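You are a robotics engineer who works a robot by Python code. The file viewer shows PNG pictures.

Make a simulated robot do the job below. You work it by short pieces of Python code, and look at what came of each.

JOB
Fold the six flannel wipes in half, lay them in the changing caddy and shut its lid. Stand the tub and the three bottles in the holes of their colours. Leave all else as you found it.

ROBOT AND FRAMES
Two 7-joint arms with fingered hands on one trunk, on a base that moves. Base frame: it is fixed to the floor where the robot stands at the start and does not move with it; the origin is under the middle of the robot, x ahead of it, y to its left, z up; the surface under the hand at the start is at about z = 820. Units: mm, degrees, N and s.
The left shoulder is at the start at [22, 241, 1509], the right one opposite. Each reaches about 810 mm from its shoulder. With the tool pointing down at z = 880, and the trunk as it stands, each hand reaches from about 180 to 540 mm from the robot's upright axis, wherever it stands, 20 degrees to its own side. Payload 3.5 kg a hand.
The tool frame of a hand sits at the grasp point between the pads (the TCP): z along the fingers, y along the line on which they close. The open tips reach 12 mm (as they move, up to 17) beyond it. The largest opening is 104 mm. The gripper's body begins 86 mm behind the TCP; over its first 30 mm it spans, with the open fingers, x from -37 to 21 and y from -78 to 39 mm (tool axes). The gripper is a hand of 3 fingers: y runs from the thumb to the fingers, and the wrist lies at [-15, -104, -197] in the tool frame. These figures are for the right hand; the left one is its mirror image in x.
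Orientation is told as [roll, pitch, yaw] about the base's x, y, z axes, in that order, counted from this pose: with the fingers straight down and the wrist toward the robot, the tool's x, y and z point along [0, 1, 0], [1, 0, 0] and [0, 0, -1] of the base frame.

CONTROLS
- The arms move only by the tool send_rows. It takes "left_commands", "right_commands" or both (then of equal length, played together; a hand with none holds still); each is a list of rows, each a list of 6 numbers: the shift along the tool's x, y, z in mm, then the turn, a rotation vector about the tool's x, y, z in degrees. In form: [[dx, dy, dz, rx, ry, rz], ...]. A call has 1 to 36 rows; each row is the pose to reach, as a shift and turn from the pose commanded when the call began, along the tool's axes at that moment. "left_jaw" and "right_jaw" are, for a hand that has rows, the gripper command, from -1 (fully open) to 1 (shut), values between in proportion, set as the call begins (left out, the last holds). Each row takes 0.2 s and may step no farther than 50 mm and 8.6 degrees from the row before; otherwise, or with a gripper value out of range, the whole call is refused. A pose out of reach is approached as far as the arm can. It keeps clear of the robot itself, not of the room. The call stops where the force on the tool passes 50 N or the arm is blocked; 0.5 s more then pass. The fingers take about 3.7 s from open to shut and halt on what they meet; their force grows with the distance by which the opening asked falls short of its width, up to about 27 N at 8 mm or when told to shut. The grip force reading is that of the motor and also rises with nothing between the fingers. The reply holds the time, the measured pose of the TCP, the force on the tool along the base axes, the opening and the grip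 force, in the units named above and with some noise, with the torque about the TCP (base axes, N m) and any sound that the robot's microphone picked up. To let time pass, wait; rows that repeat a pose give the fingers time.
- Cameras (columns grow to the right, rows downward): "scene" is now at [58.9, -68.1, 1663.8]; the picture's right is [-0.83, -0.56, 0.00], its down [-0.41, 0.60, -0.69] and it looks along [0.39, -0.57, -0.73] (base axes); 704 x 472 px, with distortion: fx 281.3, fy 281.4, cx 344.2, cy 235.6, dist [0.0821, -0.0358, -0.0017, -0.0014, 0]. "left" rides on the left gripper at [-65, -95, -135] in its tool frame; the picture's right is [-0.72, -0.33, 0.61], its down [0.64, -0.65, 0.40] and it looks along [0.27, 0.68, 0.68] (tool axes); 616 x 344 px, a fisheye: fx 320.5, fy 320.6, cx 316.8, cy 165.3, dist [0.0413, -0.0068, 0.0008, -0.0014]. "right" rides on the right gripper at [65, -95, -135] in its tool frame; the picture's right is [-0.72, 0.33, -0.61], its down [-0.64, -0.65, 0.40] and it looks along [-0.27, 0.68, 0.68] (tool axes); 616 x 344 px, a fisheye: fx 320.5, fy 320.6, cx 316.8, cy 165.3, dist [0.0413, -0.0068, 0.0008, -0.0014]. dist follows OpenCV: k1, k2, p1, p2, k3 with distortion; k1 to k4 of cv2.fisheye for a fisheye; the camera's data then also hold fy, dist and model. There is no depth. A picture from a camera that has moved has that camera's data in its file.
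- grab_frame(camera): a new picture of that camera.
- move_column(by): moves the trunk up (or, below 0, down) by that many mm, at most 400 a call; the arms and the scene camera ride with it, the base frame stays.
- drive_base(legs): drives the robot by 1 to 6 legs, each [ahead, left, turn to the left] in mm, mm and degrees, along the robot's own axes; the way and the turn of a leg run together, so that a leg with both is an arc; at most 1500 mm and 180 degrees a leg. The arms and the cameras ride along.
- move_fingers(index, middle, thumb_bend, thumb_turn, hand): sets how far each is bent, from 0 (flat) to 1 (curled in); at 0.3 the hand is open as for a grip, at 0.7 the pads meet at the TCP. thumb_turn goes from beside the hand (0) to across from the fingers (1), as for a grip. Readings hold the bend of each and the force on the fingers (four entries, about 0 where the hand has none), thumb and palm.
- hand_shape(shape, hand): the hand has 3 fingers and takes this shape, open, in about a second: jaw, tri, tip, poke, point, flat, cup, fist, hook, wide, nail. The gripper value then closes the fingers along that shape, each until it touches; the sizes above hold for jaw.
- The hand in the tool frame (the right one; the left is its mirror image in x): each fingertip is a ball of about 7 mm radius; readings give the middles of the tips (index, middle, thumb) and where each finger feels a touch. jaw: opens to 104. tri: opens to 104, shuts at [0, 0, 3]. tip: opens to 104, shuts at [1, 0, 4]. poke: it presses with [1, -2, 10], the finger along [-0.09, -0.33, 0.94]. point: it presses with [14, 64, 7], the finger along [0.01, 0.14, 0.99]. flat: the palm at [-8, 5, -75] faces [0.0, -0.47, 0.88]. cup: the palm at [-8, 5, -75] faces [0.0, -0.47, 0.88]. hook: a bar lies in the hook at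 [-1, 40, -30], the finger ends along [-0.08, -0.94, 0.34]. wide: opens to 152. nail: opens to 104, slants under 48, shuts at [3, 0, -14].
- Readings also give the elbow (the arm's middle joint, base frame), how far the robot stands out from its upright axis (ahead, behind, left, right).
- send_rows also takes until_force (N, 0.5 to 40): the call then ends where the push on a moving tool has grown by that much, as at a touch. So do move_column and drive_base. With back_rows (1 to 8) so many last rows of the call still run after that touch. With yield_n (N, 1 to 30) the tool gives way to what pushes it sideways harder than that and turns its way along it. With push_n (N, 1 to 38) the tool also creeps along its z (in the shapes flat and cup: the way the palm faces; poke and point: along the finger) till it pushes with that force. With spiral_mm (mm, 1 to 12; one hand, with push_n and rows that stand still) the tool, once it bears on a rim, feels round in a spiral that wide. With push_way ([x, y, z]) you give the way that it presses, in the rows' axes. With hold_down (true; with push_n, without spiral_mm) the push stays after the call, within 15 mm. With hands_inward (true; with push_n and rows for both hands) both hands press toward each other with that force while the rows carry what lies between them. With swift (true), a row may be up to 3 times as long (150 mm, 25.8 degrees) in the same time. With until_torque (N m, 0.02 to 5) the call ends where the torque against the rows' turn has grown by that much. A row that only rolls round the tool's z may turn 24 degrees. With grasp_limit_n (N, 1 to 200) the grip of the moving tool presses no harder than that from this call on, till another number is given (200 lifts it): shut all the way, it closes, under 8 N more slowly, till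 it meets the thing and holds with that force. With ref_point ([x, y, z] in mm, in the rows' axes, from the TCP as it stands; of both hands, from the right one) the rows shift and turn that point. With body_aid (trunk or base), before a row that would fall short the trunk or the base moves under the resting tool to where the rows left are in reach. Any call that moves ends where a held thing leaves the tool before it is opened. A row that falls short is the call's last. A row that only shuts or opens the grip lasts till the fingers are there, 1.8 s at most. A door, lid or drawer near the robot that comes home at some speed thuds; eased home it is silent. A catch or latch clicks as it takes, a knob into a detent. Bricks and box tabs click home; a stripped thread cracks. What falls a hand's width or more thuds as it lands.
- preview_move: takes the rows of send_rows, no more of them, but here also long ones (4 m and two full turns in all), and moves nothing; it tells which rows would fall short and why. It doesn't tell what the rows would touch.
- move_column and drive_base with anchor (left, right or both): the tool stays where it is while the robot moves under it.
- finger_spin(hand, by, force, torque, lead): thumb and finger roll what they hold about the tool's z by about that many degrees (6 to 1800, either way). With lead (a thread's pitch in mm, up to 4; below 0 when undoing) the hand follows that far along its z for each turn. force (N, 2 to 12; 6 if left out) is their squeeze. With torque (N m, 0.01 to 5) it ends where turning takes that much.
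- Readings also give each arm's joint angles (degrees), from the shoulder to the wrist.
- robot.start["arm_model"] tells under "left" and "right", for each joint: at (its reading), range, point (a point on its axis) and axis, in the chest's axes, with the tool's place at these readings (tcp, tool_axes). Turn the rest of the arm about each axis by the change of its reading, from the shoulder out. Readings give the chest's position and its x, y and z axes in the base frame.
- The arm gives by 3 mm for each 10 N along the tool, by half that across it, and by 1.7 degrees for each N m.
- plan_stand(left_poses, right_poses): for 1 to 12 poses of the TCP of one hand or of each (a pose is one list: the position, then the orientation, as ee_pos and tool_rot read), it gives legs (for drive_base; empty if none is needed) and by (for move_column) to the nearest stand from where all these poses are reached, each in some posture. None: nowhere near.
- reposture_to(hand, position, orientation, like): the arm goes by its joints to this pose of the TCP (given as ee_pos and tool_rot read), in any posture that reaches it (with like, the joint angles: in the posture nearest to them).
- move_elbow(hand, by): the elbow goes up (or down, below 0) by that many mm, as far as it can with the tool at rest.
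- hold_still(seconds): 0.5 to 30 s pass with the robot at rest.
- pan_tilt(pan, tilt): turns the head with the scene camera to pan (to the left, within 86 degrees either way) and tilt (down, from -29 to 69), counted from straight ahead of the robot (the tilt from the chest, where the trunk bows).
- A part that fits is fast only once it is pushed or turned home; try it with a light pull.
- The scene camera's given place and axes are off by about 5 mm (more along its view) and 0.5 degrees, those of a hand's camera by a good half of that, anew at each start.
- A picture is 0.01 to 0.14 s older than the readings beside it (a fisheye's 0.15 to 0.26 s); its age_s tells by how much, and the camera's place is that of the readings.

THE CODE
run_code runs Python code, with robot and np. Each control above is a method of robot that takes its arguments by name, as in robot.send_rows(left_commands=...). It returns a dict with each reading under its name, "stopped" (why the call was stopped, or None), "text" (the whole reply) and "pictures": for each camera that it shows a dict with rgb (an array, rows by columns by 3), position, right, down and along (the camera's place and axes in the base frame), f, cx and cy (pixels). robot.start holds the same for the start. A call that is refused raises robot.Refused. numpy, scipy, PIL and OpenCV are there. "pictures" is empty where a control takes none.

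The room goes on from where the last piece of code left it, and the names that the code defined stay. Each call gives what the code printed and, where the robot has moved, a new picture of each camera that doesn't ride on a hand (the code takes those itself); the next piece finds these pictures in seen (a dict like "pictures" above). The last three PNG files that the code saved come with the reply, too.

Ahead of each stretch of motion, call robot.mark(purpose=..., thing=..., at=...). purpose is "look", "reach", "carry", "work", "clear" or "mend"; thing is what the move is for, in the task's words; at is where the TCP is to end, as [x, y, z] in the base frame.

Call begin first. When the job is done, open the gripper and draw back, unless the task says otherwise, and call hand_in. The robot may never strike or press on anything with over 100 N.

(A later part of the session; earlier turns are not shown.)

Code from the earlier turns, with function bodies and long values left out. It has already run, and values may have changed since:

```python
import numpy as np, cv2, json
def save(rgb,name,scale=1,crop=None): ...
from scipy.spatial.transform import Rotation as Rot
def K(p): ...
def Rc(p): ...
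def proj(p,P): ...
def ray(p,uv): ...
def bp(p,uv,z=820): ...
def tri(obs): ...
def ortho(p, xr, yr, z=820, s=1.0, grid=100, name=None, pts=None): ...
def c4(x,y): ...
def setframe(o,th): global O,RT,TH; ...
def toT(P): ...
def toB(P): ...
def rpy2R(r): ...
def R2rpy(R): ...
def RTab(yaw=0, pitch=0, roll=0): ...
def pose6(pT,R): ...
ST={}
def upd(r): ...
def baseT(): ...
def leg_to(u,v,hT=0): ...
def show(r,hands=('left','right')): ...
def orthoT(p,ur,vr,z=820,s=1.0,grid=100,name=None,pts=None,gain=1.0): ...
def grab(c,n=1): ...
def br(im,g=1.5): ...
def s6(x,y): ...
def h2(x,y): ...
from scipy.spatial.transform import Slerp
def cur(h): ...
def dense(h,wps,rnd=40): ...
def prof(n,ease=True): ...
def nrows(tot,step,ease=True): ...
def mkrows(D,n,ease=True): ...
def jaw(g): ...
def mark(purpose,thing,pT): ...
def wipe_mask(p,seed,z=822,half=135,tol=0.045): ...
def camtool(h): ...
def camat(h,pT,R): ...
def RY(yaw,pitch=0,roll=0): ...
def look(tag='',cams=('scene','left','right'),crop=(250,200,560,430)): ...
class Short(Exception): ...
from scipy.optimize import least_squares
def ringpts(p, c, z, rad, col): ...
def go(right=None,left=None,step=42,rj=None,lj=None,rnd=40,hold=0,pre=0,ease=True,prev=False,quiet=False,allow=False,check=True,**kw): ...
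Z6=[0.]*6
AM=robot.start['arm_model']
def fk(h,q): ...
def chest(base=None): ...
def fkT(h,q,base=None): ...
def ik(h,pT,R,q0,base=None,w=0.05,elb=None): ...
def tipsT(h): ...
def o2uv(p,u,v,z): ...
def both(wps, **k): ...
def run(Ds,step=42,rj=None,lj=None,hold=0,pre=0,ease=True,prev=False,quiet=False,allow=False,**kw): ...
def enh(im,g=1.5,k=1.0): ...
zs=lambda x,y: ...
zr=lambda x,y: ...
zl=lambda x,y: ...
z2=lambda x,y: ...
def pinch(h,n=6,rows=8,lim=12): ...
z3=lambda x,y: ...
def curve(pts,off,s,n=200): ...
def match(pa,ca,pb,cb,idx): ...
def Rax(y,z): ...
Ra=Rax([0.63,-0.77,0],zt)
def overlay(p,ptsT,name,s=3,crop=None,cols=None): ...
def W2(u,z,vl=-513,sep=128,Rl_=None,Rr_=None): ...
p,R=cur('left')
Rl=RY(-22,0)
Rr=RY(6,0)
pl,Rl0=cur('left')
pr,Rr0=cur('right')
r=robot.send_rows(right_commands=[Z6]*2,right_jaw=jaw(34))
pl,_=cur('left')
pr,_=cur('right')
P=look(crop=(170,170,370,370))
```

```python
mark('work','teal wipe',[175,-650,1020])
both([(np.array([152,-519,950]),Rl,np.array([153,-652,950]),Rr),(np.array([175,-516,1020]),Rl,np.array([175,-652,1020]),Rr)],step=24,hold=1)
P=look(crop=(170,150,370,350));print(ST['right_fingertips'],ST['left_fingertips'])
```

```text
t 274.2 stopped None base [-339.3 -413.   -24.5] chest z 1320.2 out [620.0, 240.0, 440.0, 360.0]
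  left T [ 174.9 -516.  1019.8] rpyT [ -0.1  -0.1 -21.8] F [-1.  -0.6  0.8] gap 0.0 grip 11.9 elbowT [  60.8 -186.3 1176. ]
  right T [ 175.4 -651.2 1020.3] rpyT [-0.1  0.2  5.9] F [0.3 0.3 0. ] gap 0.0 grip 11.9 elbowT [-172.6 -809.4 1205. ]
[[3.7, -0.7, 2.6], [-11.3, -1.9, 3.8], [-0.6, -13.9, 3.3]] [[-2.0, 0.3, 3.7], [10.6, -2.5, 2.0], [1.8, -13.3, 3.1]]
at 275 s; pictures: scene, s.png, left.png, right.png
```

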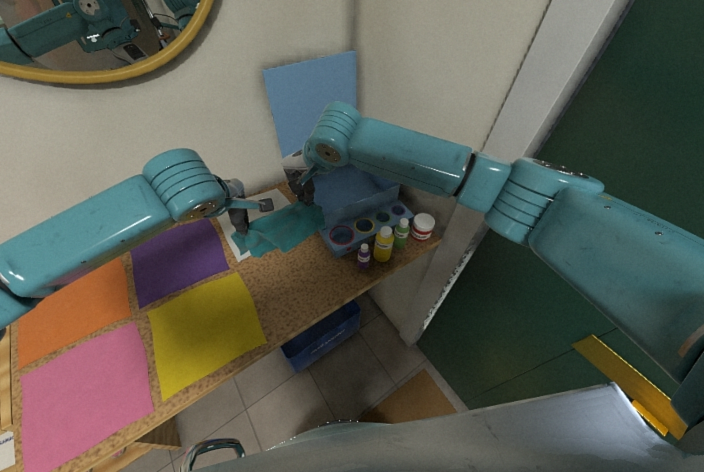

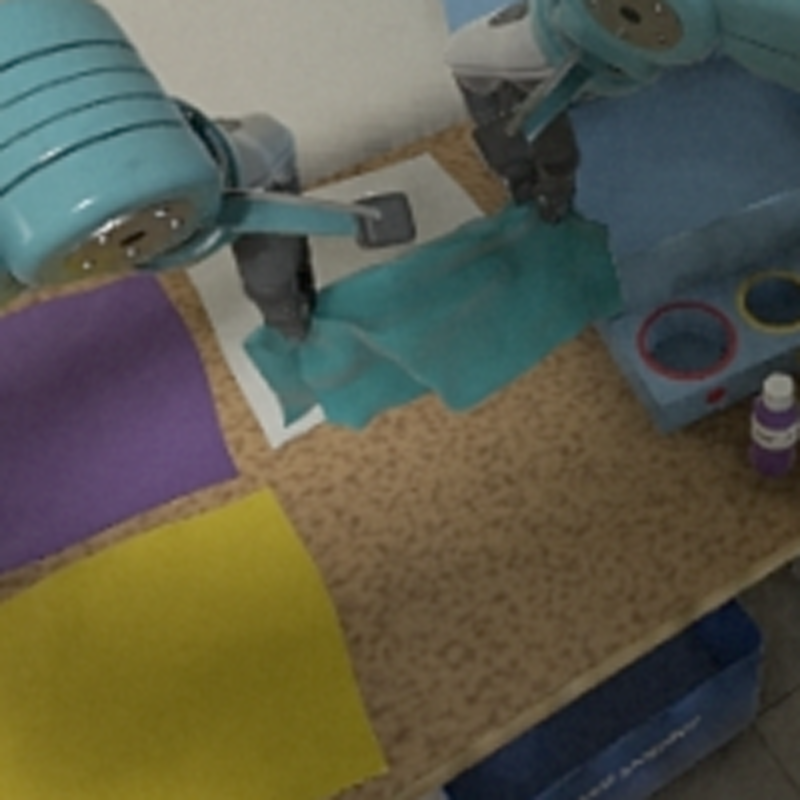

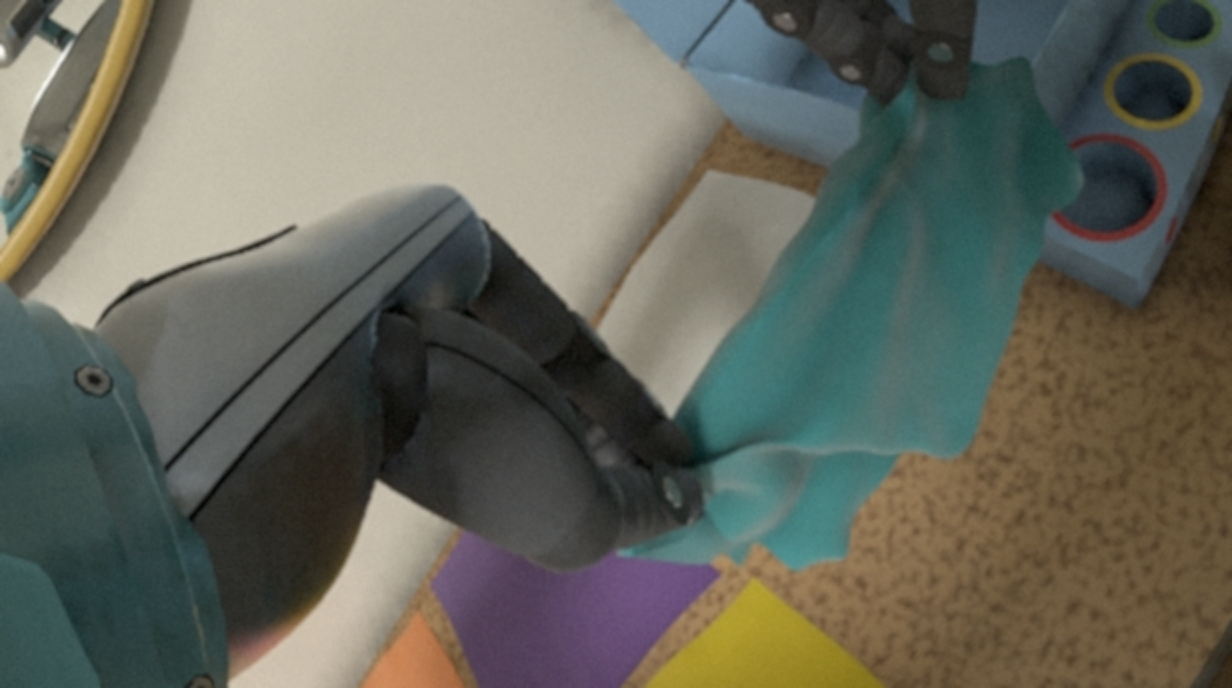

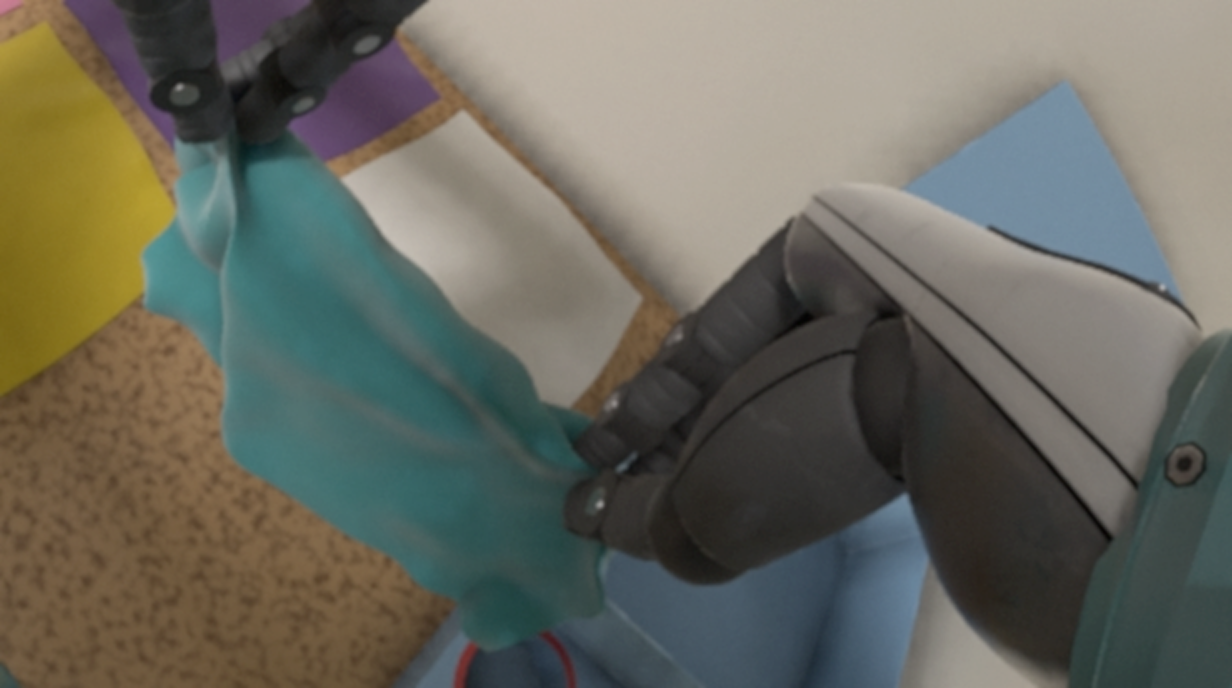

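```python
S=lambda x,y:(x/4+170,y/4+150)
for n,obs in (('near mid',[('left',(955/2,455/2)),('right',(238/2,462/2)),('scene',S(460,408))]),
              ('near left A',[('left',(842/2,558/2)),('right',(147/2,305/2)),('scene',S(358,428))]),
              ('near right',[('left',(1080/2,185/2)),('right',(490/2,645/2)),('scene',S(620,312))]),
              ('far left D',[('left',(738/2,562/2)),('scene',S(288,425))]),
              ('far left bulge',[('left',(620/2,553/2)),('scene',S(246,340))])):
    X,e=tri([(P[c],q) for c,q in obs]);print(n,toT(X),e)
P=look(crop=(210,180,350,280));save(br(P['scene']['rgb'],1.4),'s.png',9,(210,180,350,280))
```

```text
near mid [ 130.3 -568.5  936.9] [3.4, 6.9, 3.9]
near left A [ 139.3 -515.4  951. ] [1.0, 4.4, 4.4]
near right [ 133.4 -674.3  948.2] [2.4, 2.2, 1.3]
far left D [ 189.3 -484.1  919.9] [1.7, 1.7]
far left bulge [ 174.1 -484.3 1012.6] [3.0, 3.0]
at 278 s; pictures: left.png, right.png, s.png
```

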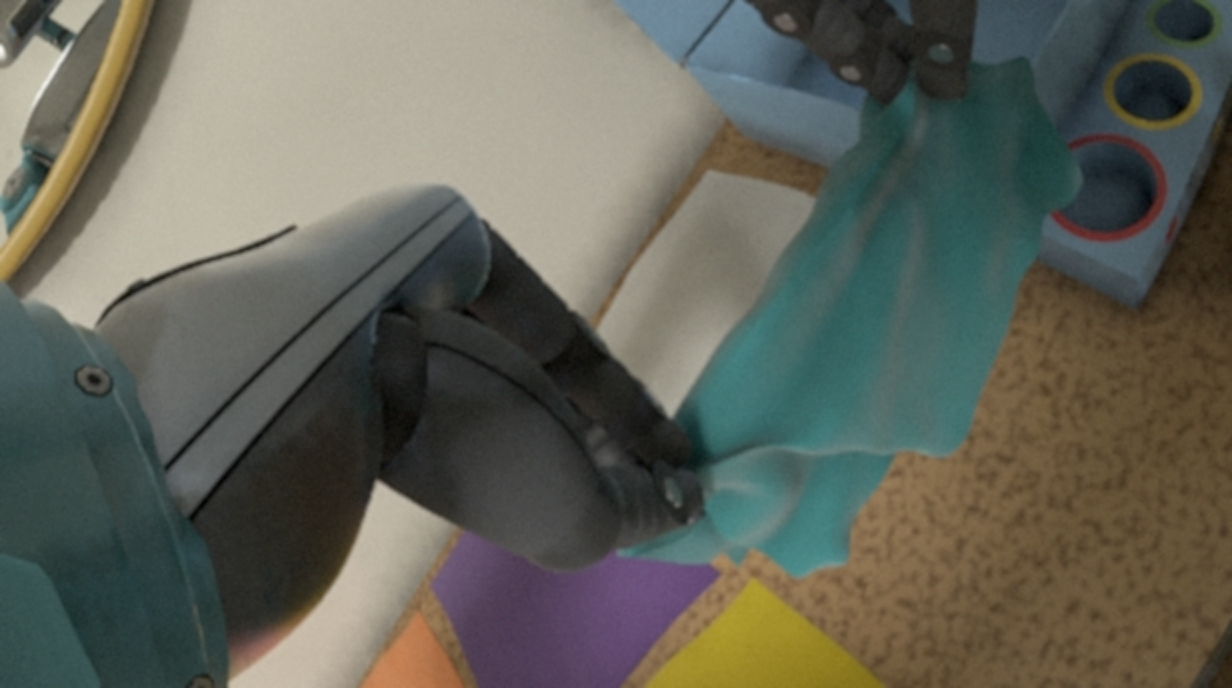

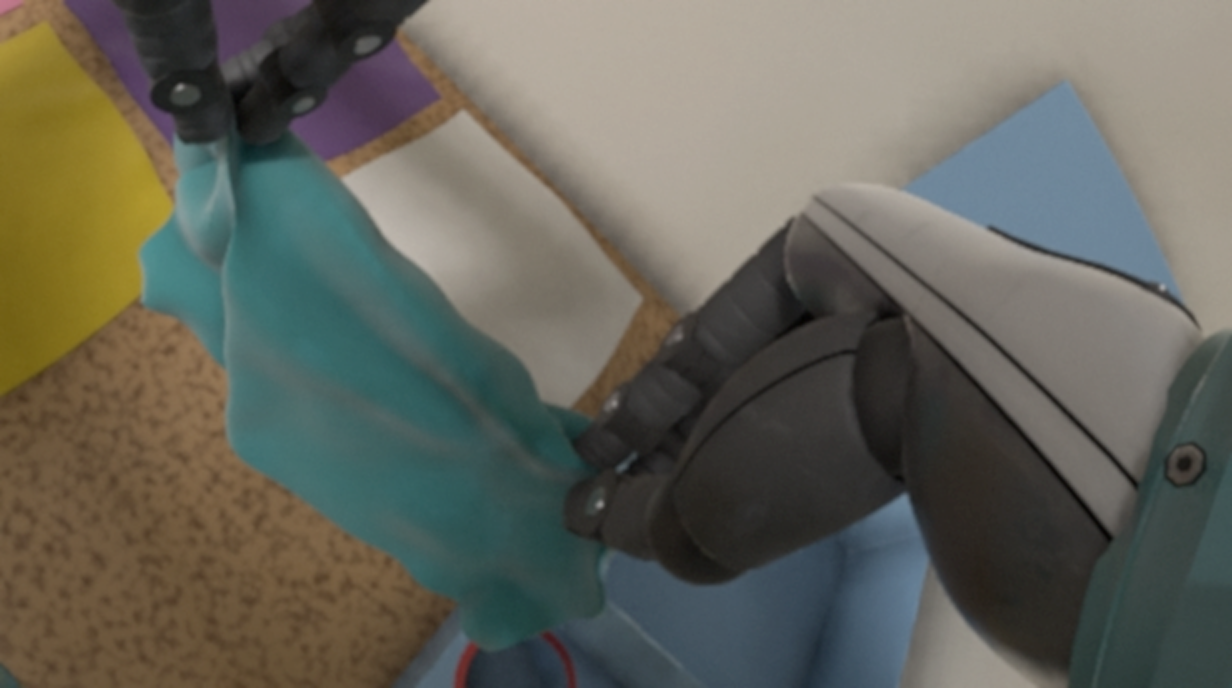

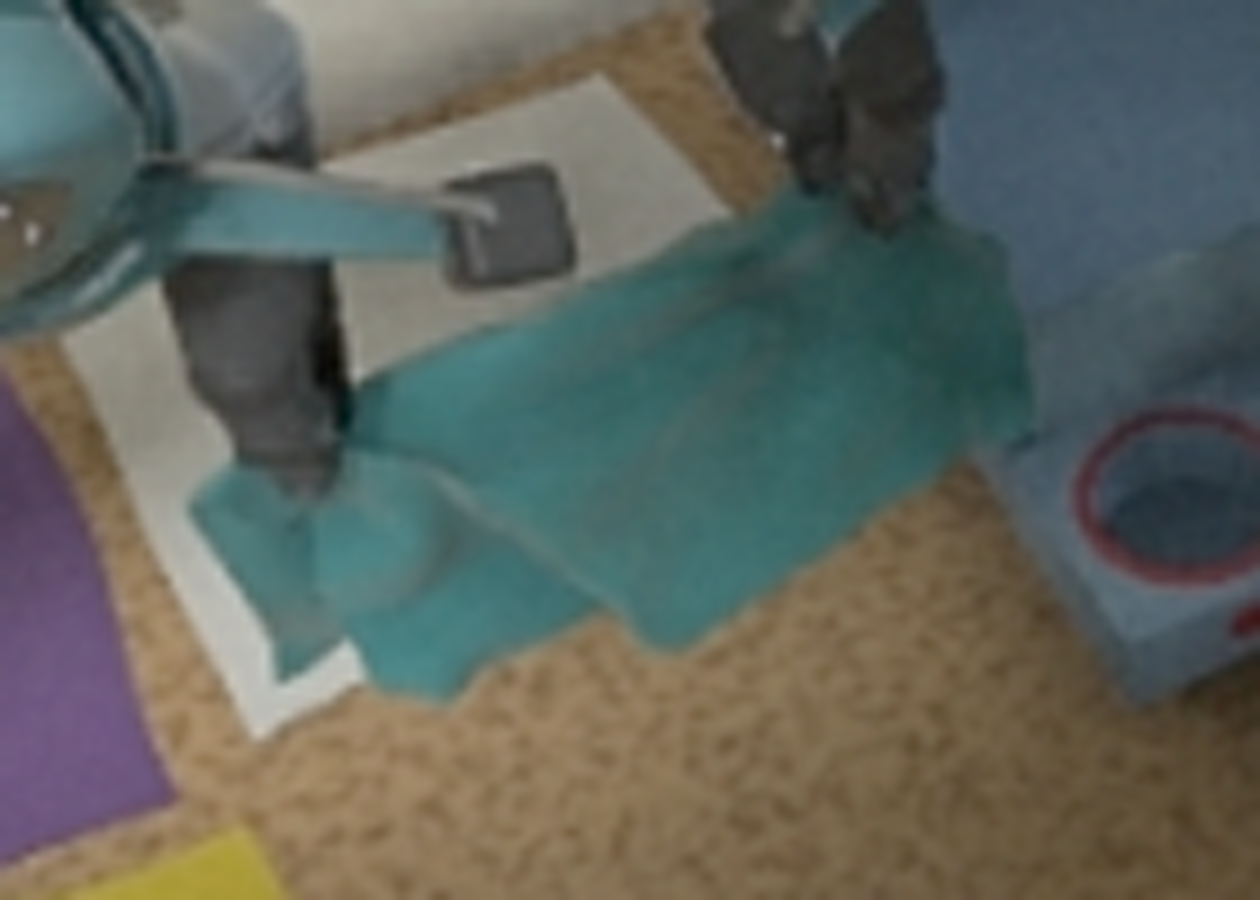

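```python
print(AM['right']['range'],AM['right']['at']);print(ST['right_joint angles'],ST['left_joint angles'])
print(robot.preview_move(right_commands=[[0,10,0,0,0,0]])['text'])
B0=[-339.2,-412.9,-24.5,1320]
data=[('right',(194.7,-653.2,1049.6),RY(5,-8),(-179.9,-812.7,1196)),('right',(31.9,-641.9,1022.1),RY(3,-5),(-268.5,-871.1,1162)),('right',(216,-640.6,841.5),RY(3,-10),(-167.5,-712.4,1139)),
('right',(204.7,-659.3,934.8),RY(2.7,-8.4),(-179.5,-787.4,1168)),('right',(151.1,-653.5,838.5),RY(5,0),(-195.1,-771.4,1136)),('right',(119,-653.9,832),RY(5,0),(-221,-792.1,1124)),('right',(175.4,-651.2,1020.3),RY(6,0),(-172.6,-809.4,1205)),
('right',(138.3,-562.2,971.6),Ra,(-287.7,-690.5,1042.1)),
('left',(194.9,-522.6,1050.6),RY(-32,-8),(58.9,-167,1177)),('left',(32.2,-513.3,1021.6),RY(-30,-5),(32.3,-189,1132)),('left',(215.8,-512.1,840.3),RY(-30,-7),(24.1,-189.5,1121)),('left',(250.1,-485.7,880.7),RY(-35,0),(51.5,-176.7,1162)),('left',(174.9,-516,1019.8),RY(-22,0),(60.8,-186.3,1176)),('left',(215.7,-514.1,1059.8),RY(-55,-8),(64.8,-135.8,1204))]
def ik_el(h,pT,R,el,base):
    rg=np.array(AM[h]['range'],float);q0=np.array(ST[h+'_joint angles'],float)
    def f(q):
        p,Rq,pts=fkT(h,q,base);return np.r_[p-pT,Rot.from_matrix(Rq@R.T).as_rotvec(degrees=True)*4,0.2*(pts[3]-el)]
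    s=least_squares(f,q0,bounds=(rg[:,0],rg[:,1]));return s.x,np.linalg.norm(fkT(h,s.x,base)[2][3]-el)
QD=[]
for h,p,R,el in data:
    q,e=ik_el(h,np.array(p),R,np.array(el),B0);QD.append(q);print(h,q,round(e,1))
```

```text
[[-66.0, 170.0], [-23.0, 147.0], [-147.0, 147.0], [2.0, 144.0], [-164.0, 164.0], [-115.0, 115.0], [-172.0, 172.0]] [-16.15, 32.11, 12.05, 99.74, 37.61, -51.42, -6.2]
[69.0, 14.8, -72.3, 77.5, 46.5, -62.8, 31.3] [59.1, 30.8, -66.7, 105.7, 28.8, -86.5, 66.5]
every row is in reach
right fingertips at the last pose, as now bent (base frame): [[393.0, -928.0, 1017.0], [389.0, -943.0, 1016.0], [379.0, -930.0, 1017.0]]
right [ 65.4  13.8 -68.   74.9  41.9 -57.3  29.9] 20.3
right [ 53.6  33.6 -70.5 117.4  30.7 -72.9  50.1] 16.6
right [ 55.2  -7.  -82.6  24.2  44.7 -17.2  23.7] 33.7
right [ 61.    9.  -79.3  57.8  38.1 -38.7  35. ] 22.4
right [ 54.4   7.3 -83.4  50.8  42.4 -35.   29.1] 22.2
right [ 50.8  13.6 -82.3  62.6  34.5 -38.4  35.7] 18.6
right [ 67.6  12.9 -73.2  71.2  49.3 -59.6  27.9] 20.4
right [ 23.6   2.1 -48.4  92.9 -12.6 -62.2  96.1] 9.4
left [ 56.5  32.8 -63.1 103.8  28.  -75.4  54.7] 13.6
left [ 48.   28.1 -72.8 128.3  15.1 -99.   73.6] 14.5
left [ 46.6  25.4 -77.9  71.8  12.3 -44.3  66.7] 14.3
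left [ 55.5  29.8 -79.   69.9  37.8 -43.7  44.8] 14.7
left [ 57.8  29.5 -67.4 100.8  29.9 -83.9  64.8] 14.2
left [ 60.6  39.4 -63.4  96.3  51.9 -56.5  23.3] 12.9
at 281 s; pictures: scene
```

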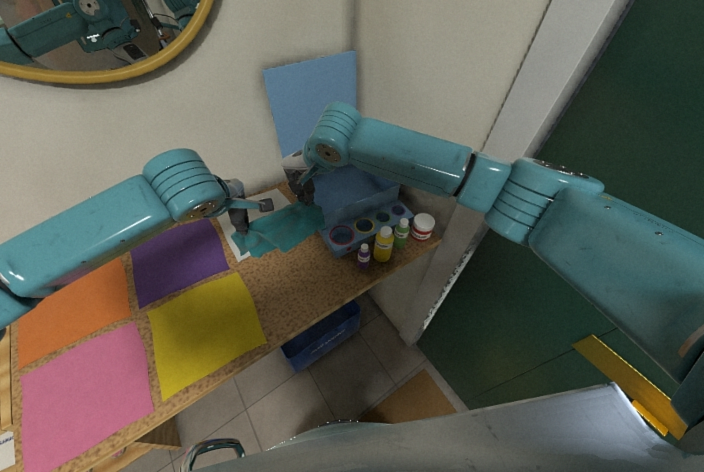

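```python
print(toT(ST['chest position']),np.array(ST['chest axes'])@RT,baseT())
for h in('right','left'):
    p,R,pts=fkT(h,np.array(ST[h+'_joint angles']));print(p,cur(h)[0],pts.round(),toT(ST[h+'_elbow']))
cpT=toT(ST['chest position']);offc=Rot.from_euler('z',-baseT()[2],degrees=True).apply(cpT-np.r_[baseT()[:2],cpT[2]]);print('chest offset',offc)
```

```text
[-322.4 -421.9 1320.2] [[ 0.9 -0.4 -0.1]
 [ 0.4  0.9  0. ]
 [ 0.  -0.   1. ]] [-339.3 -413.   -24.5]
[ 175.5 -651.3 1019.9] [ 175.4 -651.2 1020.3] [[-376. -588. 1319.]
 [-403. -649. 1319.]
 [-340. -703. 1283.]
 [-173. -809. 1205.]
 [ -83. -781. 1201.]
 [  74. -677. 1217.]
 [ 107. -673. 1173.]] [-172.6 -809.4 1205. ]
[ 175.2 -515.5 1019.7] [ 174.9 -516.  1019.8] [[-233. -272. 1319.]
 [-205. -211. 1319.]
 [-127. -195. 1276.]
 [  61. -186. 1176.]
 [  86. -277. 1180.]
 [  84. -462. 1217.]
 [ 115. -475. 1173.]] [  60.8 -186.3 1176. ]
chest offset [19.1 -1.1  0. ]
at 281 s; pictures: none, as the robot has not moved
```

```python
def chest(base=None):
    if base is None: return np.array(ST['chest position']),np.array(ST['chest axes']).T
    u,v,hd,z=base; A=RT@Rot.from_euler('z',hd,degrees=True).as_matrix()
    return toB([u,v,z])+A@np.array([19,-1,0]),A
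QD=[]
for h,p,R,el in data:
    q,e=ik_el(h,np.array(p),R,np.array(el),B0);QD.append(q);print(h,q,round(e,1))
def jac(h,q,base):
    p,R,pts=fkT(h,q,base);J=np.zeros((6,7))
    for i in range(7):
        d=q.copy();d[i]+=0.01;p2,R2,_=fkT(h,d,base);J[:3,i]=(p2-p)/0.01;J[3:,i]=Rot.from_matrix(R2@R.T).as_rotvec(degrees=True)/0.01
    return p,R,pts,J
def track(h,q,wps,base,n=12,k=0.0,qr=None,W=np.ones(7)):
    q=np.array(q,float);out=[]
    for p1,R1 in wps:
        p0,R0,_=fkT(h,q,base);S=Slerp([0,1],Rot.from_matrix([R0,R1]))
        for t in np.linspace(0,1,n+1)[1:]:
            for it in range(3):
                p,R,pts,J=jac(h,q,base);e=np.r_[p0+(np.array(p1)-p0)*t-p,Rot.from_matrix(S(t).as_matrix()@R.T).as_rotvec(degrees=True)]
                Jw=J*W;Ji=W[:,None]*np.linalg.pinv(Jw);q=q+Ji@e
                if k and it==0: q=q+k*(np.eye(7)-Ji@J)@(qr-q)
        out.append((q.copy(),fkT(h,q,base)[2][3]))
    return out
seq=[7,0,1,2,3,4,5,6]
for a,b in zip(seq[:-1],seq[1:]):
    o=track('right',QD[a],[(data[b][1],data[b][2])],B0);print(a,b,o[-1][1].round(),data[b][3])
# what would a rest posture have to be, if the posture were the one nearest to it?
Ns=[np.linalg.svd(jac(d[0],q,B0)[3])[2][-1] for d,q in zip(data,QD)]
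rg=np.array(AM['right']['range']);mid=rg.mean(1);sp=(rg[:,1]-rg[:,0])/2
for N,q in zip(Ns,QD):
    N=N*np.sign(N[2]);print(N.round(2),'mid',round(float(N@((q-mid)/sp**2))*1e3,2),'start',round(float(N@(q-np.array(AM['right']['at']))),1))
```

```text
right [ 63.4  15.4 -67.1  80.9  39.2 -60.3  32.7] 2.0
right [ 51.5  34.1 -70.1 121.4  28.6 -75.5  51.6] 2.1
right [ 52.1  -2.8 -77.6  35.1  30.6 -22.9  32.7] 3.0
right [ 58.7  11.4 -77.8  64.9  33.4 -42.4  38.6] 1.6
right [ 51.8  10.  -81.1  58.2  36.2 -38.7  33.2] 1.2
right [ 48.1  15.6 -80.3  68.6  29.9 -41.7  38.4] 1.1
right [ 65.8  14.7 -72.3  77.5  46.5 -62.5  31.2] 1.2
right [ 20.3   2.  -48.2  96.8 -14.8 -63.8  95.4] 1.3
left [ 54.3  34.2 -62.1 108.7  26.7 -77.9  55.9] 0.8
left [  45.9   28.2  -73.1  131.9   13.  -101.8   74.2] 0.4
left [ 43.5  27.5 -75.7  77.4   9.6 -47.2  67.2] 1.1
left [ 52.7  32.5 -76.9  76.2  34.2 -46.4  47.1] 0.8
left [ 55.7  30.9 -66.5 105.8  28.7 -86.5  66.2] 0.6
left [ 58.3  41.5 -62.  101.6  50.  -58.3  25.7] 0.6
7 0 [-182. -799. 1178.] (-179.9, -812.7, 1196)
0 1 [-271. -869. 1160.] (-268.5, -871.1, 1162)
1 2 [-167. -709. 1141.] (-167.5, -712.4, 1139)
2 3 [-182. -784. 1163.] (-179.5, -787.4, 1168)
3 4 [-195. -771. 1138.] (-195.1, -771.4, 1136)
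4 5 [-220. -792. 1126.] (-221, -792.1, 1124)
5 6 [-173. -811. 1210.] (-172.6, -809.4, 1205)
[-0.4 -0.2  0.7  0.  -0.3 -0.3 -0.4] mid -0.84 start -96.7
[-0.6 -0.2  0.6  0.  -0.1 -0.2 -0.5] mid -0.89 start -107.6
[-0.2 -0.1  0.8  0.  -0.2 -0.1 -0.6] mid -2.93 start -104.4
[-0.4 -0.1  0.7  0.  -0.2 -0.2 -0.5] mid -2.38 start -113.1
[-0.3 -0.1  0.7  0.  -0.3 -0.2 -0.5] mid -2.56 start -111.3
[-0.4 -0.1  0.7  0.  -0.2 -0.2 -0.5] mid -2.3 start -112.9
[-0.4 -0.1  0.7  0.  -0.4 -0.3 -0.3] mid -1.25 start -100.6
[-0.4 -0.3  0.5  0.  -0.2  0.1 -0.6] mid 0.09 start -89.7
[-0.5 -0.2  0.6  0.  -0.2 -0.2 -0.5] mid -0.87 start -102.3
[-0.6 -0.1  0.5  0.  -0.3 -0.1 -0.5] mid -1.42 start -108.1
[-0.4 -0.1  0.7  0.  -0.1 -0.1 -0.6] mid -2.8 start -124.1
[-0.4 -0.1  0.7  0.  -0.2 -0.2 -0.5] mid -2.41 start -118.7
[-0.5 -0.2  0.6  0.  -0.3 -0.2 -0.4] mid -1.03 start -104.2
[-0.5 -0.2  0.7  0.  -0.1 -0.3 -0.3] mid -0.72 start -99.3
at 281 s; pictures: none, as the robot has not moved
```

```python
def laypath(v,yaw,uend=388,u0=150):
    return [((u0,v,1012),RY(yaw,-8)),((190,v,965),RY(yaw,-8)),((250,v,920),RY(yaw,-8)),((290,v,868),RY(yaw,-10)),((uend,v,842),RY(yaw,-10))]
qr=np.array(ST['right_joint angles']);ql=np.array(ST['left_joint angles'])
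for base in ([-190,-540,-24,1230],[-190,-540,-24,1270],[-190,-520,-20,1230],[-190,-560,-30,1230],[-190,-500,-15,1250]):
    print(base)
    for ez in (1060,1010):
        w=laypath(-893,-2)
        q,e,el=ik('right',np.array(w[0][0],float),w[0][1],qr,base,w=0.002,elb=ez)
        print('  ',ez,q.round(),e,el.round())
        for (qq,el) in track('right',q,w[1:],base,n=8): print('       ',qq.round(),el.round())
    w=laypath(-757,-30);q,e,el=ik('left',np.array(w[0][0],float),w[0][1],ql,base,w=0.01)
    print('   left',q.round(),e,el.round(),[(qq.round(),el.round()) for qq,el in track('left',q,w[1:],base,n=8)][-1])
```

```text
[-190, -540, -24, 1230]
   1060 [ 35.  45. -32. 129.  42. -83.  31.] 0.0 [ -198. -1021.  1060.]
        [ 34.  39. -37. 118.  35. -75.  27.] [ -181. -1002.  1041.]
        [ 38.  30. -41. 101.  31. -67.  22.] [-142. -975. 1029.]
        [ 38.  24. -44.  86.  28. -55.  19.] [-122. -950. 1018.]
        [ 53.   6. -46.  43.  35. -38.   5.] [ -25. -889. 1065.]
   1010 [ 27.  32. -19. 129.  36. -93.  19.] 0.0 [-182. -972. 1010.]
        [ 26.  28. -24. 118.  30. -83.  16.] [-174. -955.  998.]
        [ 31.  21. -28. 101.  26. -73.  11.] [-140. -933.  997.]
        [ 32.  17. -31.  86.  24. -59.   8.] [-123. -913.  993.]
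        [ 50.   2. -33.  43.  28. -41.  -3.] [ -25. -873. 1054.]
   left [  63.    3.  -76.  116.   21. -111.   80.] 0.0 [ 187. -458. 1097.] (array([ 59.,  11., -80.,  65.,  18., -53.,  65.]), array([ 193., -415., 1078.]))
[-190, -540, -24, 1270]
   1060 [ 25.  39. -26. 127.  35. -81.  24.] 0.0 [-212. -991. 1060.]
        [ 25.  33. -31. 116.  30. -73.  20.] [-194. -971. 1046.]
        [ 30.  25. -35.  97.  27. -64.  16.] [-151. -946. 1040.]
        [ 32.  19. -38.  80.  25. -50.  12.] [-127. -922. 1036.]
        [ 53.  -0. -40.  28.  37. -29.  -7.] [ -11. -862. 1108.]
   1010 [ 18.  22. -12. 127.  28. -91.   8.] 0.0 [-193. -920. 1010.]
        [ 18.  19. -16. 116.  24. -81.   5.] [-183. -905. 1005.]
        [ 24.  13. -20.  97.  21. -69.   1.] [-146. -890. 1010.]
        [ 26.   9. -22.  80.  20. -55.  -2.] [-124. -875. 1014.]
        [ 51.  -4. -23.  28.  27. -32. -14.] [ -11. -851. 1103.]
   left [  58.    5.  -79.  114.   15. -107.   80.] 0.0 [ 179. -446. 1115.] (array([ 56.,   8., -82.,  57.,  15., -47.,  68.]), array([ 181., -427., 1106.]))
[-190, -520, -20, 1230]
   1060 [ 27.  50. -21. 131.  44. -82.  29.] 0.0 [ -204. -1009.  1060.]
        [ 27.  43. -27. 121.  37. -75.  25.] [-185. -989. 1038.]
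        [ 32.  35. -33. 104.  33. -67.  19.] [-144. -962. 1024.]
        [ 32.  28. -35.  89.  29. -55.  15.] [-124. -938. 1012.]
        [ 49.  12. -39.  50.  34. -41.   3.] [ -27. -886. 1050.]
   1010 [ 21.  36. -10. 131.  39. -92.  17.] 0.0 [-185. -962. 1010.]
        [ 21.  32. -15. 121.  33. -83.  14.] [-175. -944.  997.]
        [ 26.  25. -21. 104.  28. -73.   9.] [-139. -923.  993.]
        [ 28.  20. -24.  89.  25. -60.   5.] [-122. -903.  988.]
        [ 46.   8. -27.  50.  28. -44.  -4.] [ -26. -867. 1039.]
   left [  64.   -3.  -77.  108.   21. -107.   78.] 0.0 [ 169. -444. 1105.] (array([ 61.,  -0., -80.,  51.,  20., -48.,  61.]), array([ 167., -427., 1086.]))
[-190, -560, -30, 1230]
   1060 [ 43.  37. -42. 125.  40. -83.  32.] 0.0 [ -195. -1026.  1060.]
        [ 42.  32. -46. 114.  34. -75.  29.] [ -181. -1007.  1044.]
        [ 44.  23. -50.  96.  31. -66.  24.] [-143. -979. 1037.]
        [ 43.  17. -52.  80.  28. -53.  20.] [-123. -953. 1028.]
        [ 60.  -8. -52.  23.  44. -30.  -4.] [ -15. -867. 1100.]
   1010 [ 33.  24. -28. 125.  33. -93.  19.] 0.0 [-181. -974. 1010.]
        [ 32.  21. -32. 114.  28. -83.  16.] [-174. -957. 1000.]
        [ 36.  15. -36.  96.  25. -71.  12.] [-141. -936. 1003.]
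        [ 36.  10. -38.  80.  22. -57.   9.] [-124. -916. 1002.]
        [ 58. -10. -37.  23.  33. -32.  -8.] [ -15. -860. 1096.]
   left [  66.   13.  -78.  125.   26. -115.   89.] 0.0 [ 222. -478. 1113.] (array([ 60.,  25., -84.,  79.,  18., -57.,  74.]), array([ 229., -409., 1089.]))
[-190, -500, -15, 1250]
   1060 [  9.  49.  -3. 132.  44. -80.  22.] 0.0 [-216. -979. 1060.]
        [ 13.  44. -11. 122.  37. -73.  18.] [-194. -960. 1039.]
        [ 20.  36. -19. 105.  32. -66.  13.] [-149. -935. 1025.]
        [ 23.  29. -23.  90.  29. -54.   8.] [-126. -911. 1014.]
        [ 42.  17. -28.  53.  32. -42.  -3.] [ -26. -870. 1050.]
   1010 [ 10.  34.   5. 132.  39. -91.  10.] 0.0 [-192. -927. 1010.]
        [ 11.  30.  -2. 122.  33. -82.   6.] [-180. -910.  999.]
        [ 18.  25.  -8. 105.  28. -72.   2.] [-141. -892.  996.]
        [ 20.  21. -11.  90.  26. -59.  -2.] [-121. -874.  993.]
        [ 40.  12. -16.  53.  27. -44. -10.] [ -23. -849. 1041.]
   left [  63.  -10.  -80.   98.   19. -100.   75.] 0.0 [ 141. -426. 1121.] (array([ 62., -17., -86.,  26.,  25., -35.,  58.]), array([ 120., -454., 1120.]))
at 281 s; pictures: none, as the robot has not moved
```

```python
CA=dict(o=np.array([203.,-707]),th=-4.0)
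def cad(a,b,z):
    t=np.radians(CA['th']);return np.r_[CA['o']+a*np.array([np.cos(t),np.sin(t)])+b*np.array([np.sin(t),-np.cos(t)]),z]
def laywps(aend,sep,yl=-30,yr=0,bc=128,zend=842):
    return [(cad(a,bc-sep/2,z),RY(yl,pt),cad(a,bc+sep/2,z),RY(yr,pt)) for a,z,pt in((-48,1012,-12),(-8,965,-12),(48,922,-12),(85,872,-10),(aend,zend,-10))]
def xfer(p,R,b0,b1):
    # pose that, held while the base goes from b0 to b1, becomes (p,R)
    Z=Rot.from_euler('z',b0[2]-b1[2],degrees=True).as_matrix()
    return np.r_[b0[:2],b0[3]]+Z@(np.array(p)-np.r_[b1[:2],b1[3]]),RT@Z@RT.T@R
for base in ([-190,-535,-21,1265],[-190,-545,-22,1250]):
    print(base);w=laywps(188,136)
    for h,j,ez,q0 in(('right',2,985,qr),('right',2,965,qr),('left',0,1150,ql)):
        q,e,el=ik(h,w[0][j],w[0][j+1],q0,base,w=0.002,elb=ez);print(h,ez,q.round(),e,el.round())
        for (qq,el) in track(h,q,[(x[j],x[j+1]) for x in w[1:]],base,n=8): print('       ',qq.round(),el.round())
```

```text
[-190, -535, -21, 1265]
right 985 [ 10.  16.   2. 132.  29. -92.  -4.] 0.0 [-197. -882.  985.]
        [ 10.  14.  -2. 121.  25. -81.  -8.] [-190. -869.  982.]
        [ 16.  10.  -6. 104.  23. -70. -11.] [-158. -861.  987.]
        [ 21.   8.  -8.  87.  21. -61. -14.] [-130. -857.  995.]
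        [ 44.   1. -10.  42.  24. -41. -23.] [ -26. -857. 1068.]
right 965 [ 11.   2.   9. 132.  23. -98. -18.] 0.1 [-164. -819.  975.]
        [ 11.   0.   7. 121.  20. -86. -21.] [-163. -809.  974.]
        [ 16.  -1.   4. 104.  17. -74. -23.] [-137. -809.  982.]
        [ 20.  -2.   3.  87.  16. -64. -26.] [-114. -813.  992.]
        [ 44.  -4.   3.  42.  17. -43. -30.] [ -20. -839. 1067.]
left 1150 [  67.    1.  -88.  111.   19. -102.   89.] 0.0 [ 185. -445. 1150.]
        [ 65.   5. -91. 103.  16. -91.  88.] [ 188. -426. 1137.]
        [ 64.   7. -93.  92.  14. -77.  85.] [ 188. -414. 1129.]
        [ 61.   5. -94.  78.  15. -65.  83.] [ 179. -420. 1117.]
        [ 62.  -4. -92.  41.  25. -40.  69.] [ 161. -466. 1125.]
[-190, -545, -22, 1250]
right 985 [ 14.  22.  -5. 133.  31. -91.   5.] 0.0 [-199. -923.  985.]
        [ 13.  20.  -9. 122.  27. -80.   1.] [-193. -909.  979.]
        [ 18.  15. -13. 105.  24. -70.  -3.] [-162. -897.  982.]
        [ 23.  12. -16.  89.  23. -61.  -6.] [-134. -887.  988.]
        [ 44.   2. -18.  46.  26. -43. -16.] [ -32. -873. 1053.]
right 965 [  14.    5.    4.  133.   23. -100.  -11.] 0.0 [-164. -848.  965.]
        [ 12.   4.   1. 122.  20. -87. -15.] [-166. -837.  962.]
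        [ 17.   2.  -1. 105.  18. -75. -18.] [-141. -833.  970.]
        [ 21.   0.  -3.  89.  16. -66. -20.] [-119. -834.  979.]
        [ 43.  -4.  -3.  46.  17. -45. -25.] [ -26. -849. 1050.]
left 1150 [  71.    4.  -88.  115.   23. -104.   91.] 0.0 [ 197. -453. 1150.]
        [ 68.   8. -92. 108.  19. -93.  90.] [ 200. -431. 1135.]
        [ 66.  10. -93.  97.  17. -80.  87.] [ 201. -417. 1126.]
        [ 64.   9. -95.  84.  17. -68.  84.] [ 193. -420. 1113.]
        [ 64.   2. -94.  52.  25. -45.  72.] [ 182. -454. 1118.]
at 281 s; pictures: none, as the robot has not moved
```

```python
BC=[-190,-540,-21.5,1260]
w=laywps(188,136);b0=list(baseT())+[ST['chest position'][2]]
pl0,Rl0=xfer(w[0][0],w[0][1],b0,BC);pr0,Rr0=xfer(w[0][2],w[0][3],b0,BC);print(pl0,pr0)
q,e,el=ik('right',w[0][2],w[0][3],qr,BC,w=0.002,elb=978);print(q,el)
o=track('right',q,[cur('right')],b0);print(o)
ol=track('left',ql,[(pl0,Rl0)],b0);print(ol,fkT('left',ol[0][0],BC)[2][3])
```

```text
[ -10.6 -654.  1072.2] [ -27.1 -789.  1072.2]
[ 11.3  13.3   1.6 132.6  27.7 -94.   -5.2] [-188.2 -875.6  978. ]
[(array([ 40.9,  -8.6, -23.2,  77.2,  11.5, -81. ,  -2.4]), array([-185.8, -686.5, 1113.4]))]
[(array([  59.2,    1.7,  -80.9,  112.7,   12.1, -106. ,   79.7]), array([  25.8, -337.6, 1169.4]))] [ 170.7 -445.7 1109.2]
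at 281 s; pictures: none, as the robot has not moved
```

```python
mark('carry','teal wipe',w[0][2])
r=robot.move_elbow(hand='right',by=-92);show(r)
both([(pl0,Rl0,pr0,Rr0)],step=30)
assert min(ST['left_grip_force'],ST['right_grip_force'])>9
r=robot.drive_base(legs=[leg_to(*BC[:3])]);show(r)
P=look(crop=(170,130,450,370))
```

```text
t 282.9 stopped None base [-339.3 -413.   -24.5] chest z 1319.7 out [620.0, 240.0, 440.0, 300.0]
  left T [ 174.9 -516.2 1019.6] rpyT [ -0.1  -0.1 -21.8] F [-0.8 -0.5  0.7] gap 0.0 grip 12.6 elbowT [  60.8 -186.3 1176. ]
  right T [ 174.8 -651.7 1020.1] rpyT [0.  0.1 6. ] F [-0.  -0.2  0.5] gap 0.0 grip 12.2 elbowT [-186.  -717.1 1119. ]
t 285.7 stopped None base [-339.2 -412.9  -24.5] chest z 1320.4 out [480.0, 240.0, 300.0, 500.0]
  left T [ -10.5 -653.4 1072.6] rpyT [ -0.1 -11.9 -32.7] F [ 0.3 -0.1  0. ] gap 0.0 grip 11.3 elbowT [  23.6 -337.5 1166. ]
  right T [ -27.4 -787.5 1071.9] rpyT [  0.  -12.3  -3.2] F [ 0.2  0.4 -0.1] gap 0.0 grip 11.5 elbowT [-403.9 -857.1 1099. ]
t 291.6 stopped stopped in leg 1: the robot was blocked (the scanner: something stands in an arm's way); the commanded pose is now the measured one base [-231.5 -511.1  -22.1] chest z 1320.4 out [480.0, 240.0, 300.0, 500.0]
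  left T [ 111.7 -736.4 1072.4] rpyT [ -0.2 -11.8 -30.4] F [ 0.3 -0.1  0.1] gap 0.0 grip 12.2 elbowT [ 133.3 -419.3 1166. ]
  right T [ 100.6 -870.8 1071.8] rpyT [ -0.1 -12.2  -0.8] F [ 0.1 -0.1 -0.5] gap 0.0 grip 12.1 elbowT [-272.1 -956.1 1099. ]
at 292 s; pictures: scene, s.png, left.png, right.png
```

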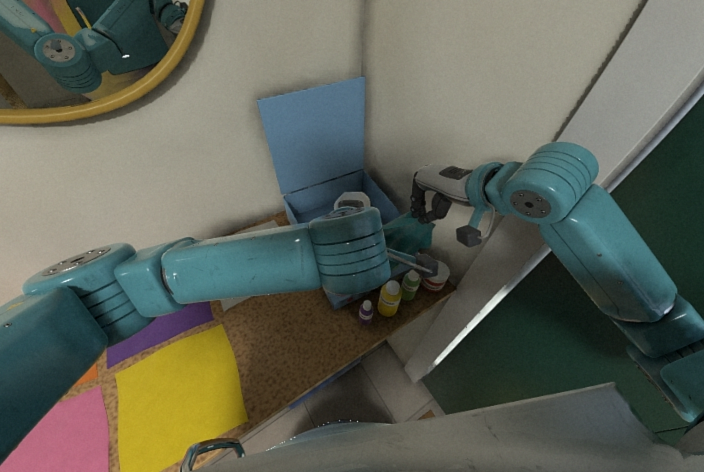

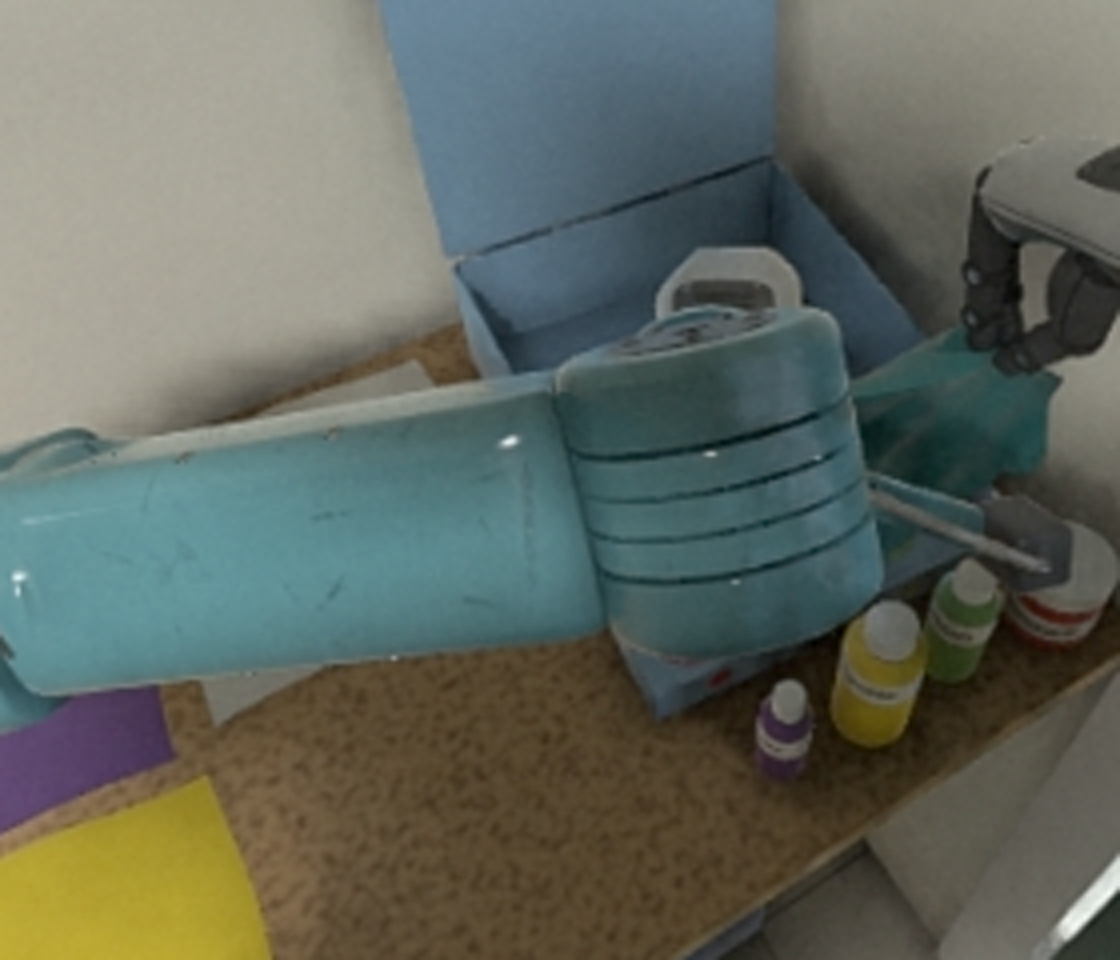

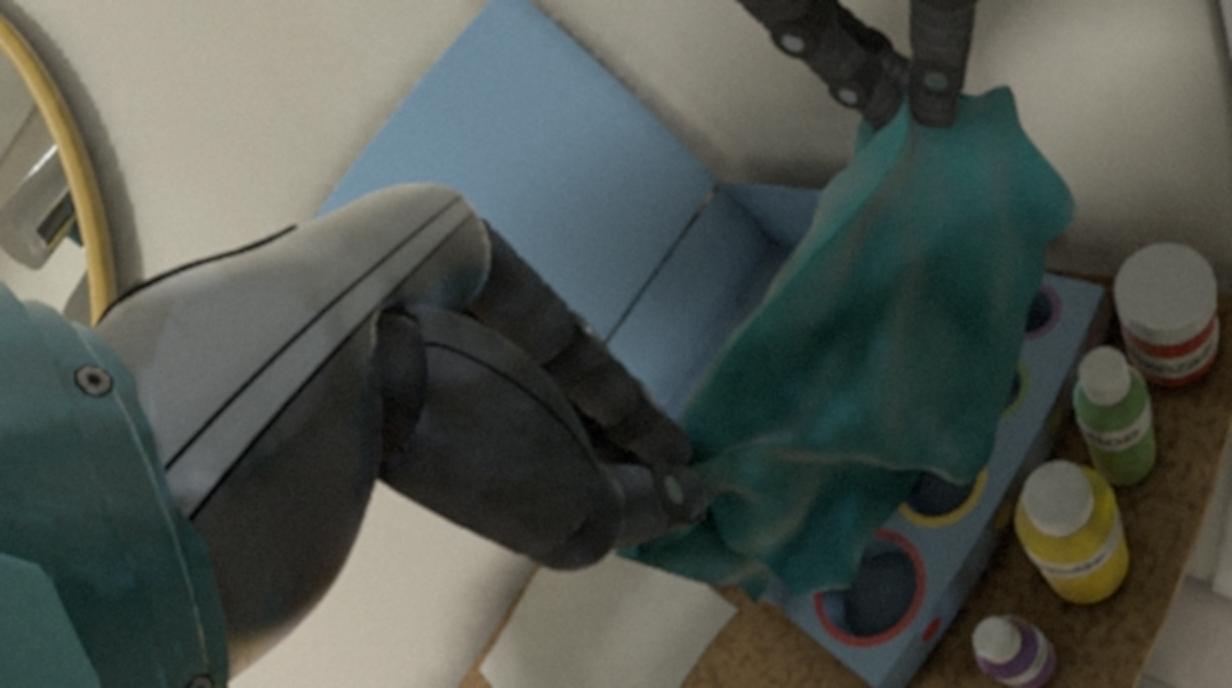

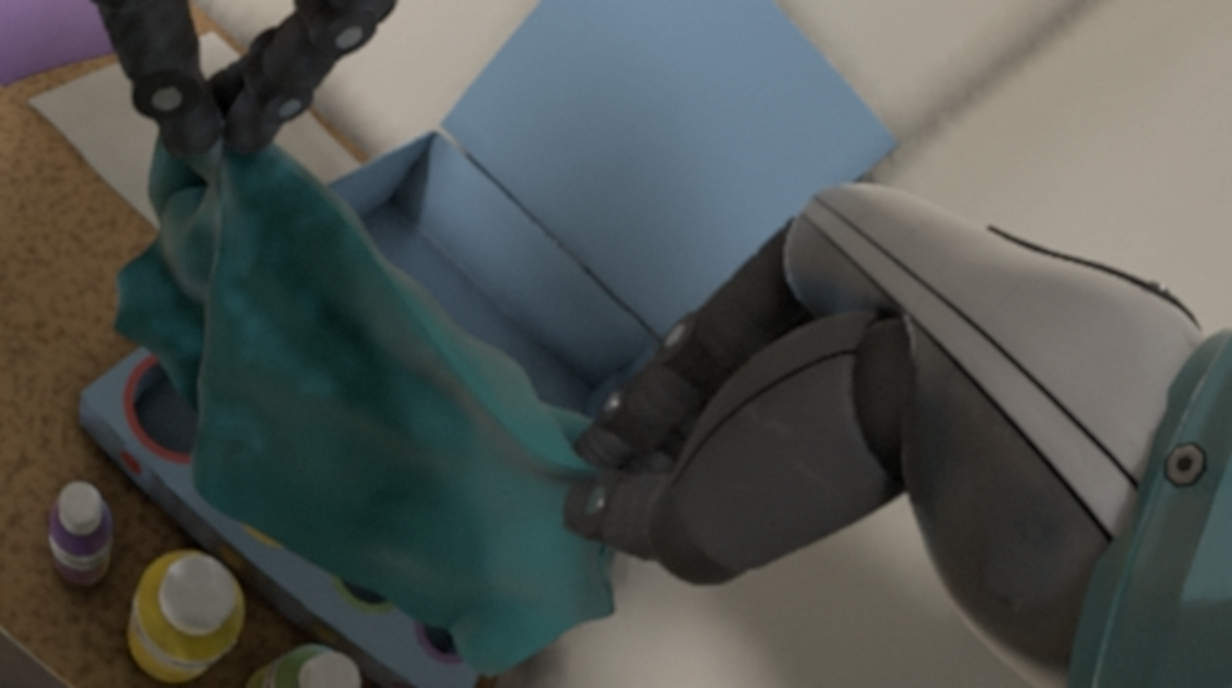

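```python
qs,e=ik_el('right',np.array([174.8,-651.7,1020.1]),RY(6,0),np.array([-186,-717.1,1119]),B0);print(qs,e)
print(track('right',qs,[(pr0,Rr0)],B0),'actual',ST['right_joint angles'])
print(track('left',ql,[(pl0,Rl0)],B0),'actual',ST['left_joint angles'])
b1=list(baseT())+[ST['chest position'][2]]
p,R=cur('right');qn=np.array(ST['right_joint angles'])
for ez in (1099,1080,1060,1045,1038,1034):
    q,e,el=ik('right',p,R,qn,b1,w=0.002,elb=ez);print(ez,q.round(),el.round(),fkT('right',q,BC)[2][3].round(),[x[1].round() for x in track('right',q,[(x[2],x[3]) for x in w[1:]],BC,n=6)])
```

```text
[ 43.8  -2.5 -31.7  77.7  19.  -79.    4.5] 1.2423480194326133
[(array([ 11.8,  26.6,  -5.6, 132.7,  32.9, -86.8,   7. ]), array([-382.8, -803.9, 1060.6]))] actual [17.6, 40.4, -14.8, 133.1, 36.0, -78.3, 20.0]
[(array([  59.2,    1.6,  -80.9,  112.7,   12.1, -106. ,   79.7]), array([  25.9, -337.7, 1169.3]))] actual [61.7, 1.4, -80.2, 112.7, 11.7, -106.3, 79.1]
1099 [ 16.  40. -16. 132.  35. -78.  20.] [-273. -956. 1099.] [-226. -985. 1039.] [array([-214., -969., 1026.]), array([-174., -949., 1019.]), array([-141., -931., 1018.]), array([ -32., -890., 1072.])]
1080 [ 14.  34. -12. 132.  34. -82.  14.] [-266. -933. 1080.] [-220. -962. 1020.] [array([-210., -948., 1010.]), array([-172., -930., 1007.]), array([-140., -915., 1009.]), array([ -31., -883., 1069.])]
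1060 [ 12.  26.  -7. 132.  32. -87.   7.] [-255. -901. 1060.] [-209. -930. 1000.] [array([-203., -918.,  994.]), array([-167., -904.,  994.]), array([-137., -893., 1000.]), array([ -30., -873., 1065.])]
1045 [ 12.  18.  -2. 132.  29. -91.   0.] [-241. -867. 1045.] [-196. -896.  985.] [array([-192., -885.,  981.]), array([-160., -876.,  985.]), array([-132., -869.,  993.]), array([ -28., -863., 1063.])]
1038 [ 12.  13.   1. 132.  27. -94.  -5.] [-230. -844. 1038.] [-185. -873.  978.] [array([-184., -863.,  975.]), array([-154., -857.,  981.]), array([-127., -853.,  990.]), array([ -27., -857., 1062.])]
1034 [ 12.   8.   3. 132.  24. -96. -10.] [-220. -823. 1034.] [-175. -852.  974.] [array([-176., -843.,  971.]), array([-148., -839.,  978.]), array([-123., -838.,  988.]), array([ -25., -850., 1061.])]
at 292 s; pictures: none, as the robot has not moved
```

```python
r=robot.move_elbow(hand='right',by=-64);show(r,['right'])
assert toT(ST['right_elbow'])[1]>-875
r=robot.drive_base(legs=[leg_to(*BC[:3])]);show(r)
assert r['stopped'] is None
r=robot.move_column(by=-60);show(r)
P=look(crop=(170,130,450,370))
```

```text
t 296.3 stopped None base [-231.5 -511.1  -22.1] chest z 1320.7 out [480.0, 240.0, 300.0, 380.0]
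  right T [ 100.7 -870.3 1071.6] rpyT [  0.1 -12.2  -0.8] F [-0.1 -0.  -0.6] gap 0.0 grip 12.1 elbowT [-234.1 -853.9 1040. ]
t 297.6 stopped None base [-180.6 -542.3  -21.4] chest z 1320.6 out [480.0, 240.0, 300.0, 380.0]
  left T [ 157.6 -763.8 1071.9] rpyT [ -0.2 -11.8 -29.9] F [-0.5 -0.2  0.3] gap 0.0 grip 12.8 elbowT [ 175.2 -446.  1166. ]
  right T [ 147.7 -898.4 1071.2] rpyT [ -0.  -12.1  -0.3] F [ 0.1 -0.2 -0.3] gap 0.0 grip 12.3 elbowT [-188.7 -884.7 1040. ]
t 299.0 stopped None base [-180.4 -542.5  -21.4] chest z 1260.3 out [480.0, 240.0, 300.0, 460.0]
  left T [ 156.6 -763.6 1013.4] rpyT [ -0.3 -11.9 -30. ] F [-0.4 -0.4 -0.1] gap 0.0 grip 12.1 elbowT [  86.1 -459.4 1017. ]
  right T [ 146.6 -897.2 1012.6] rpyT [ -0.1 -12.2  -0.3] F [ 0.1 -0.2  0.1] gap 0.0 grip 11.6 elbowT [-211.3 -952.6 1008. ]
at 299 s; pictures: scene, s.png, left.png, right.png
```

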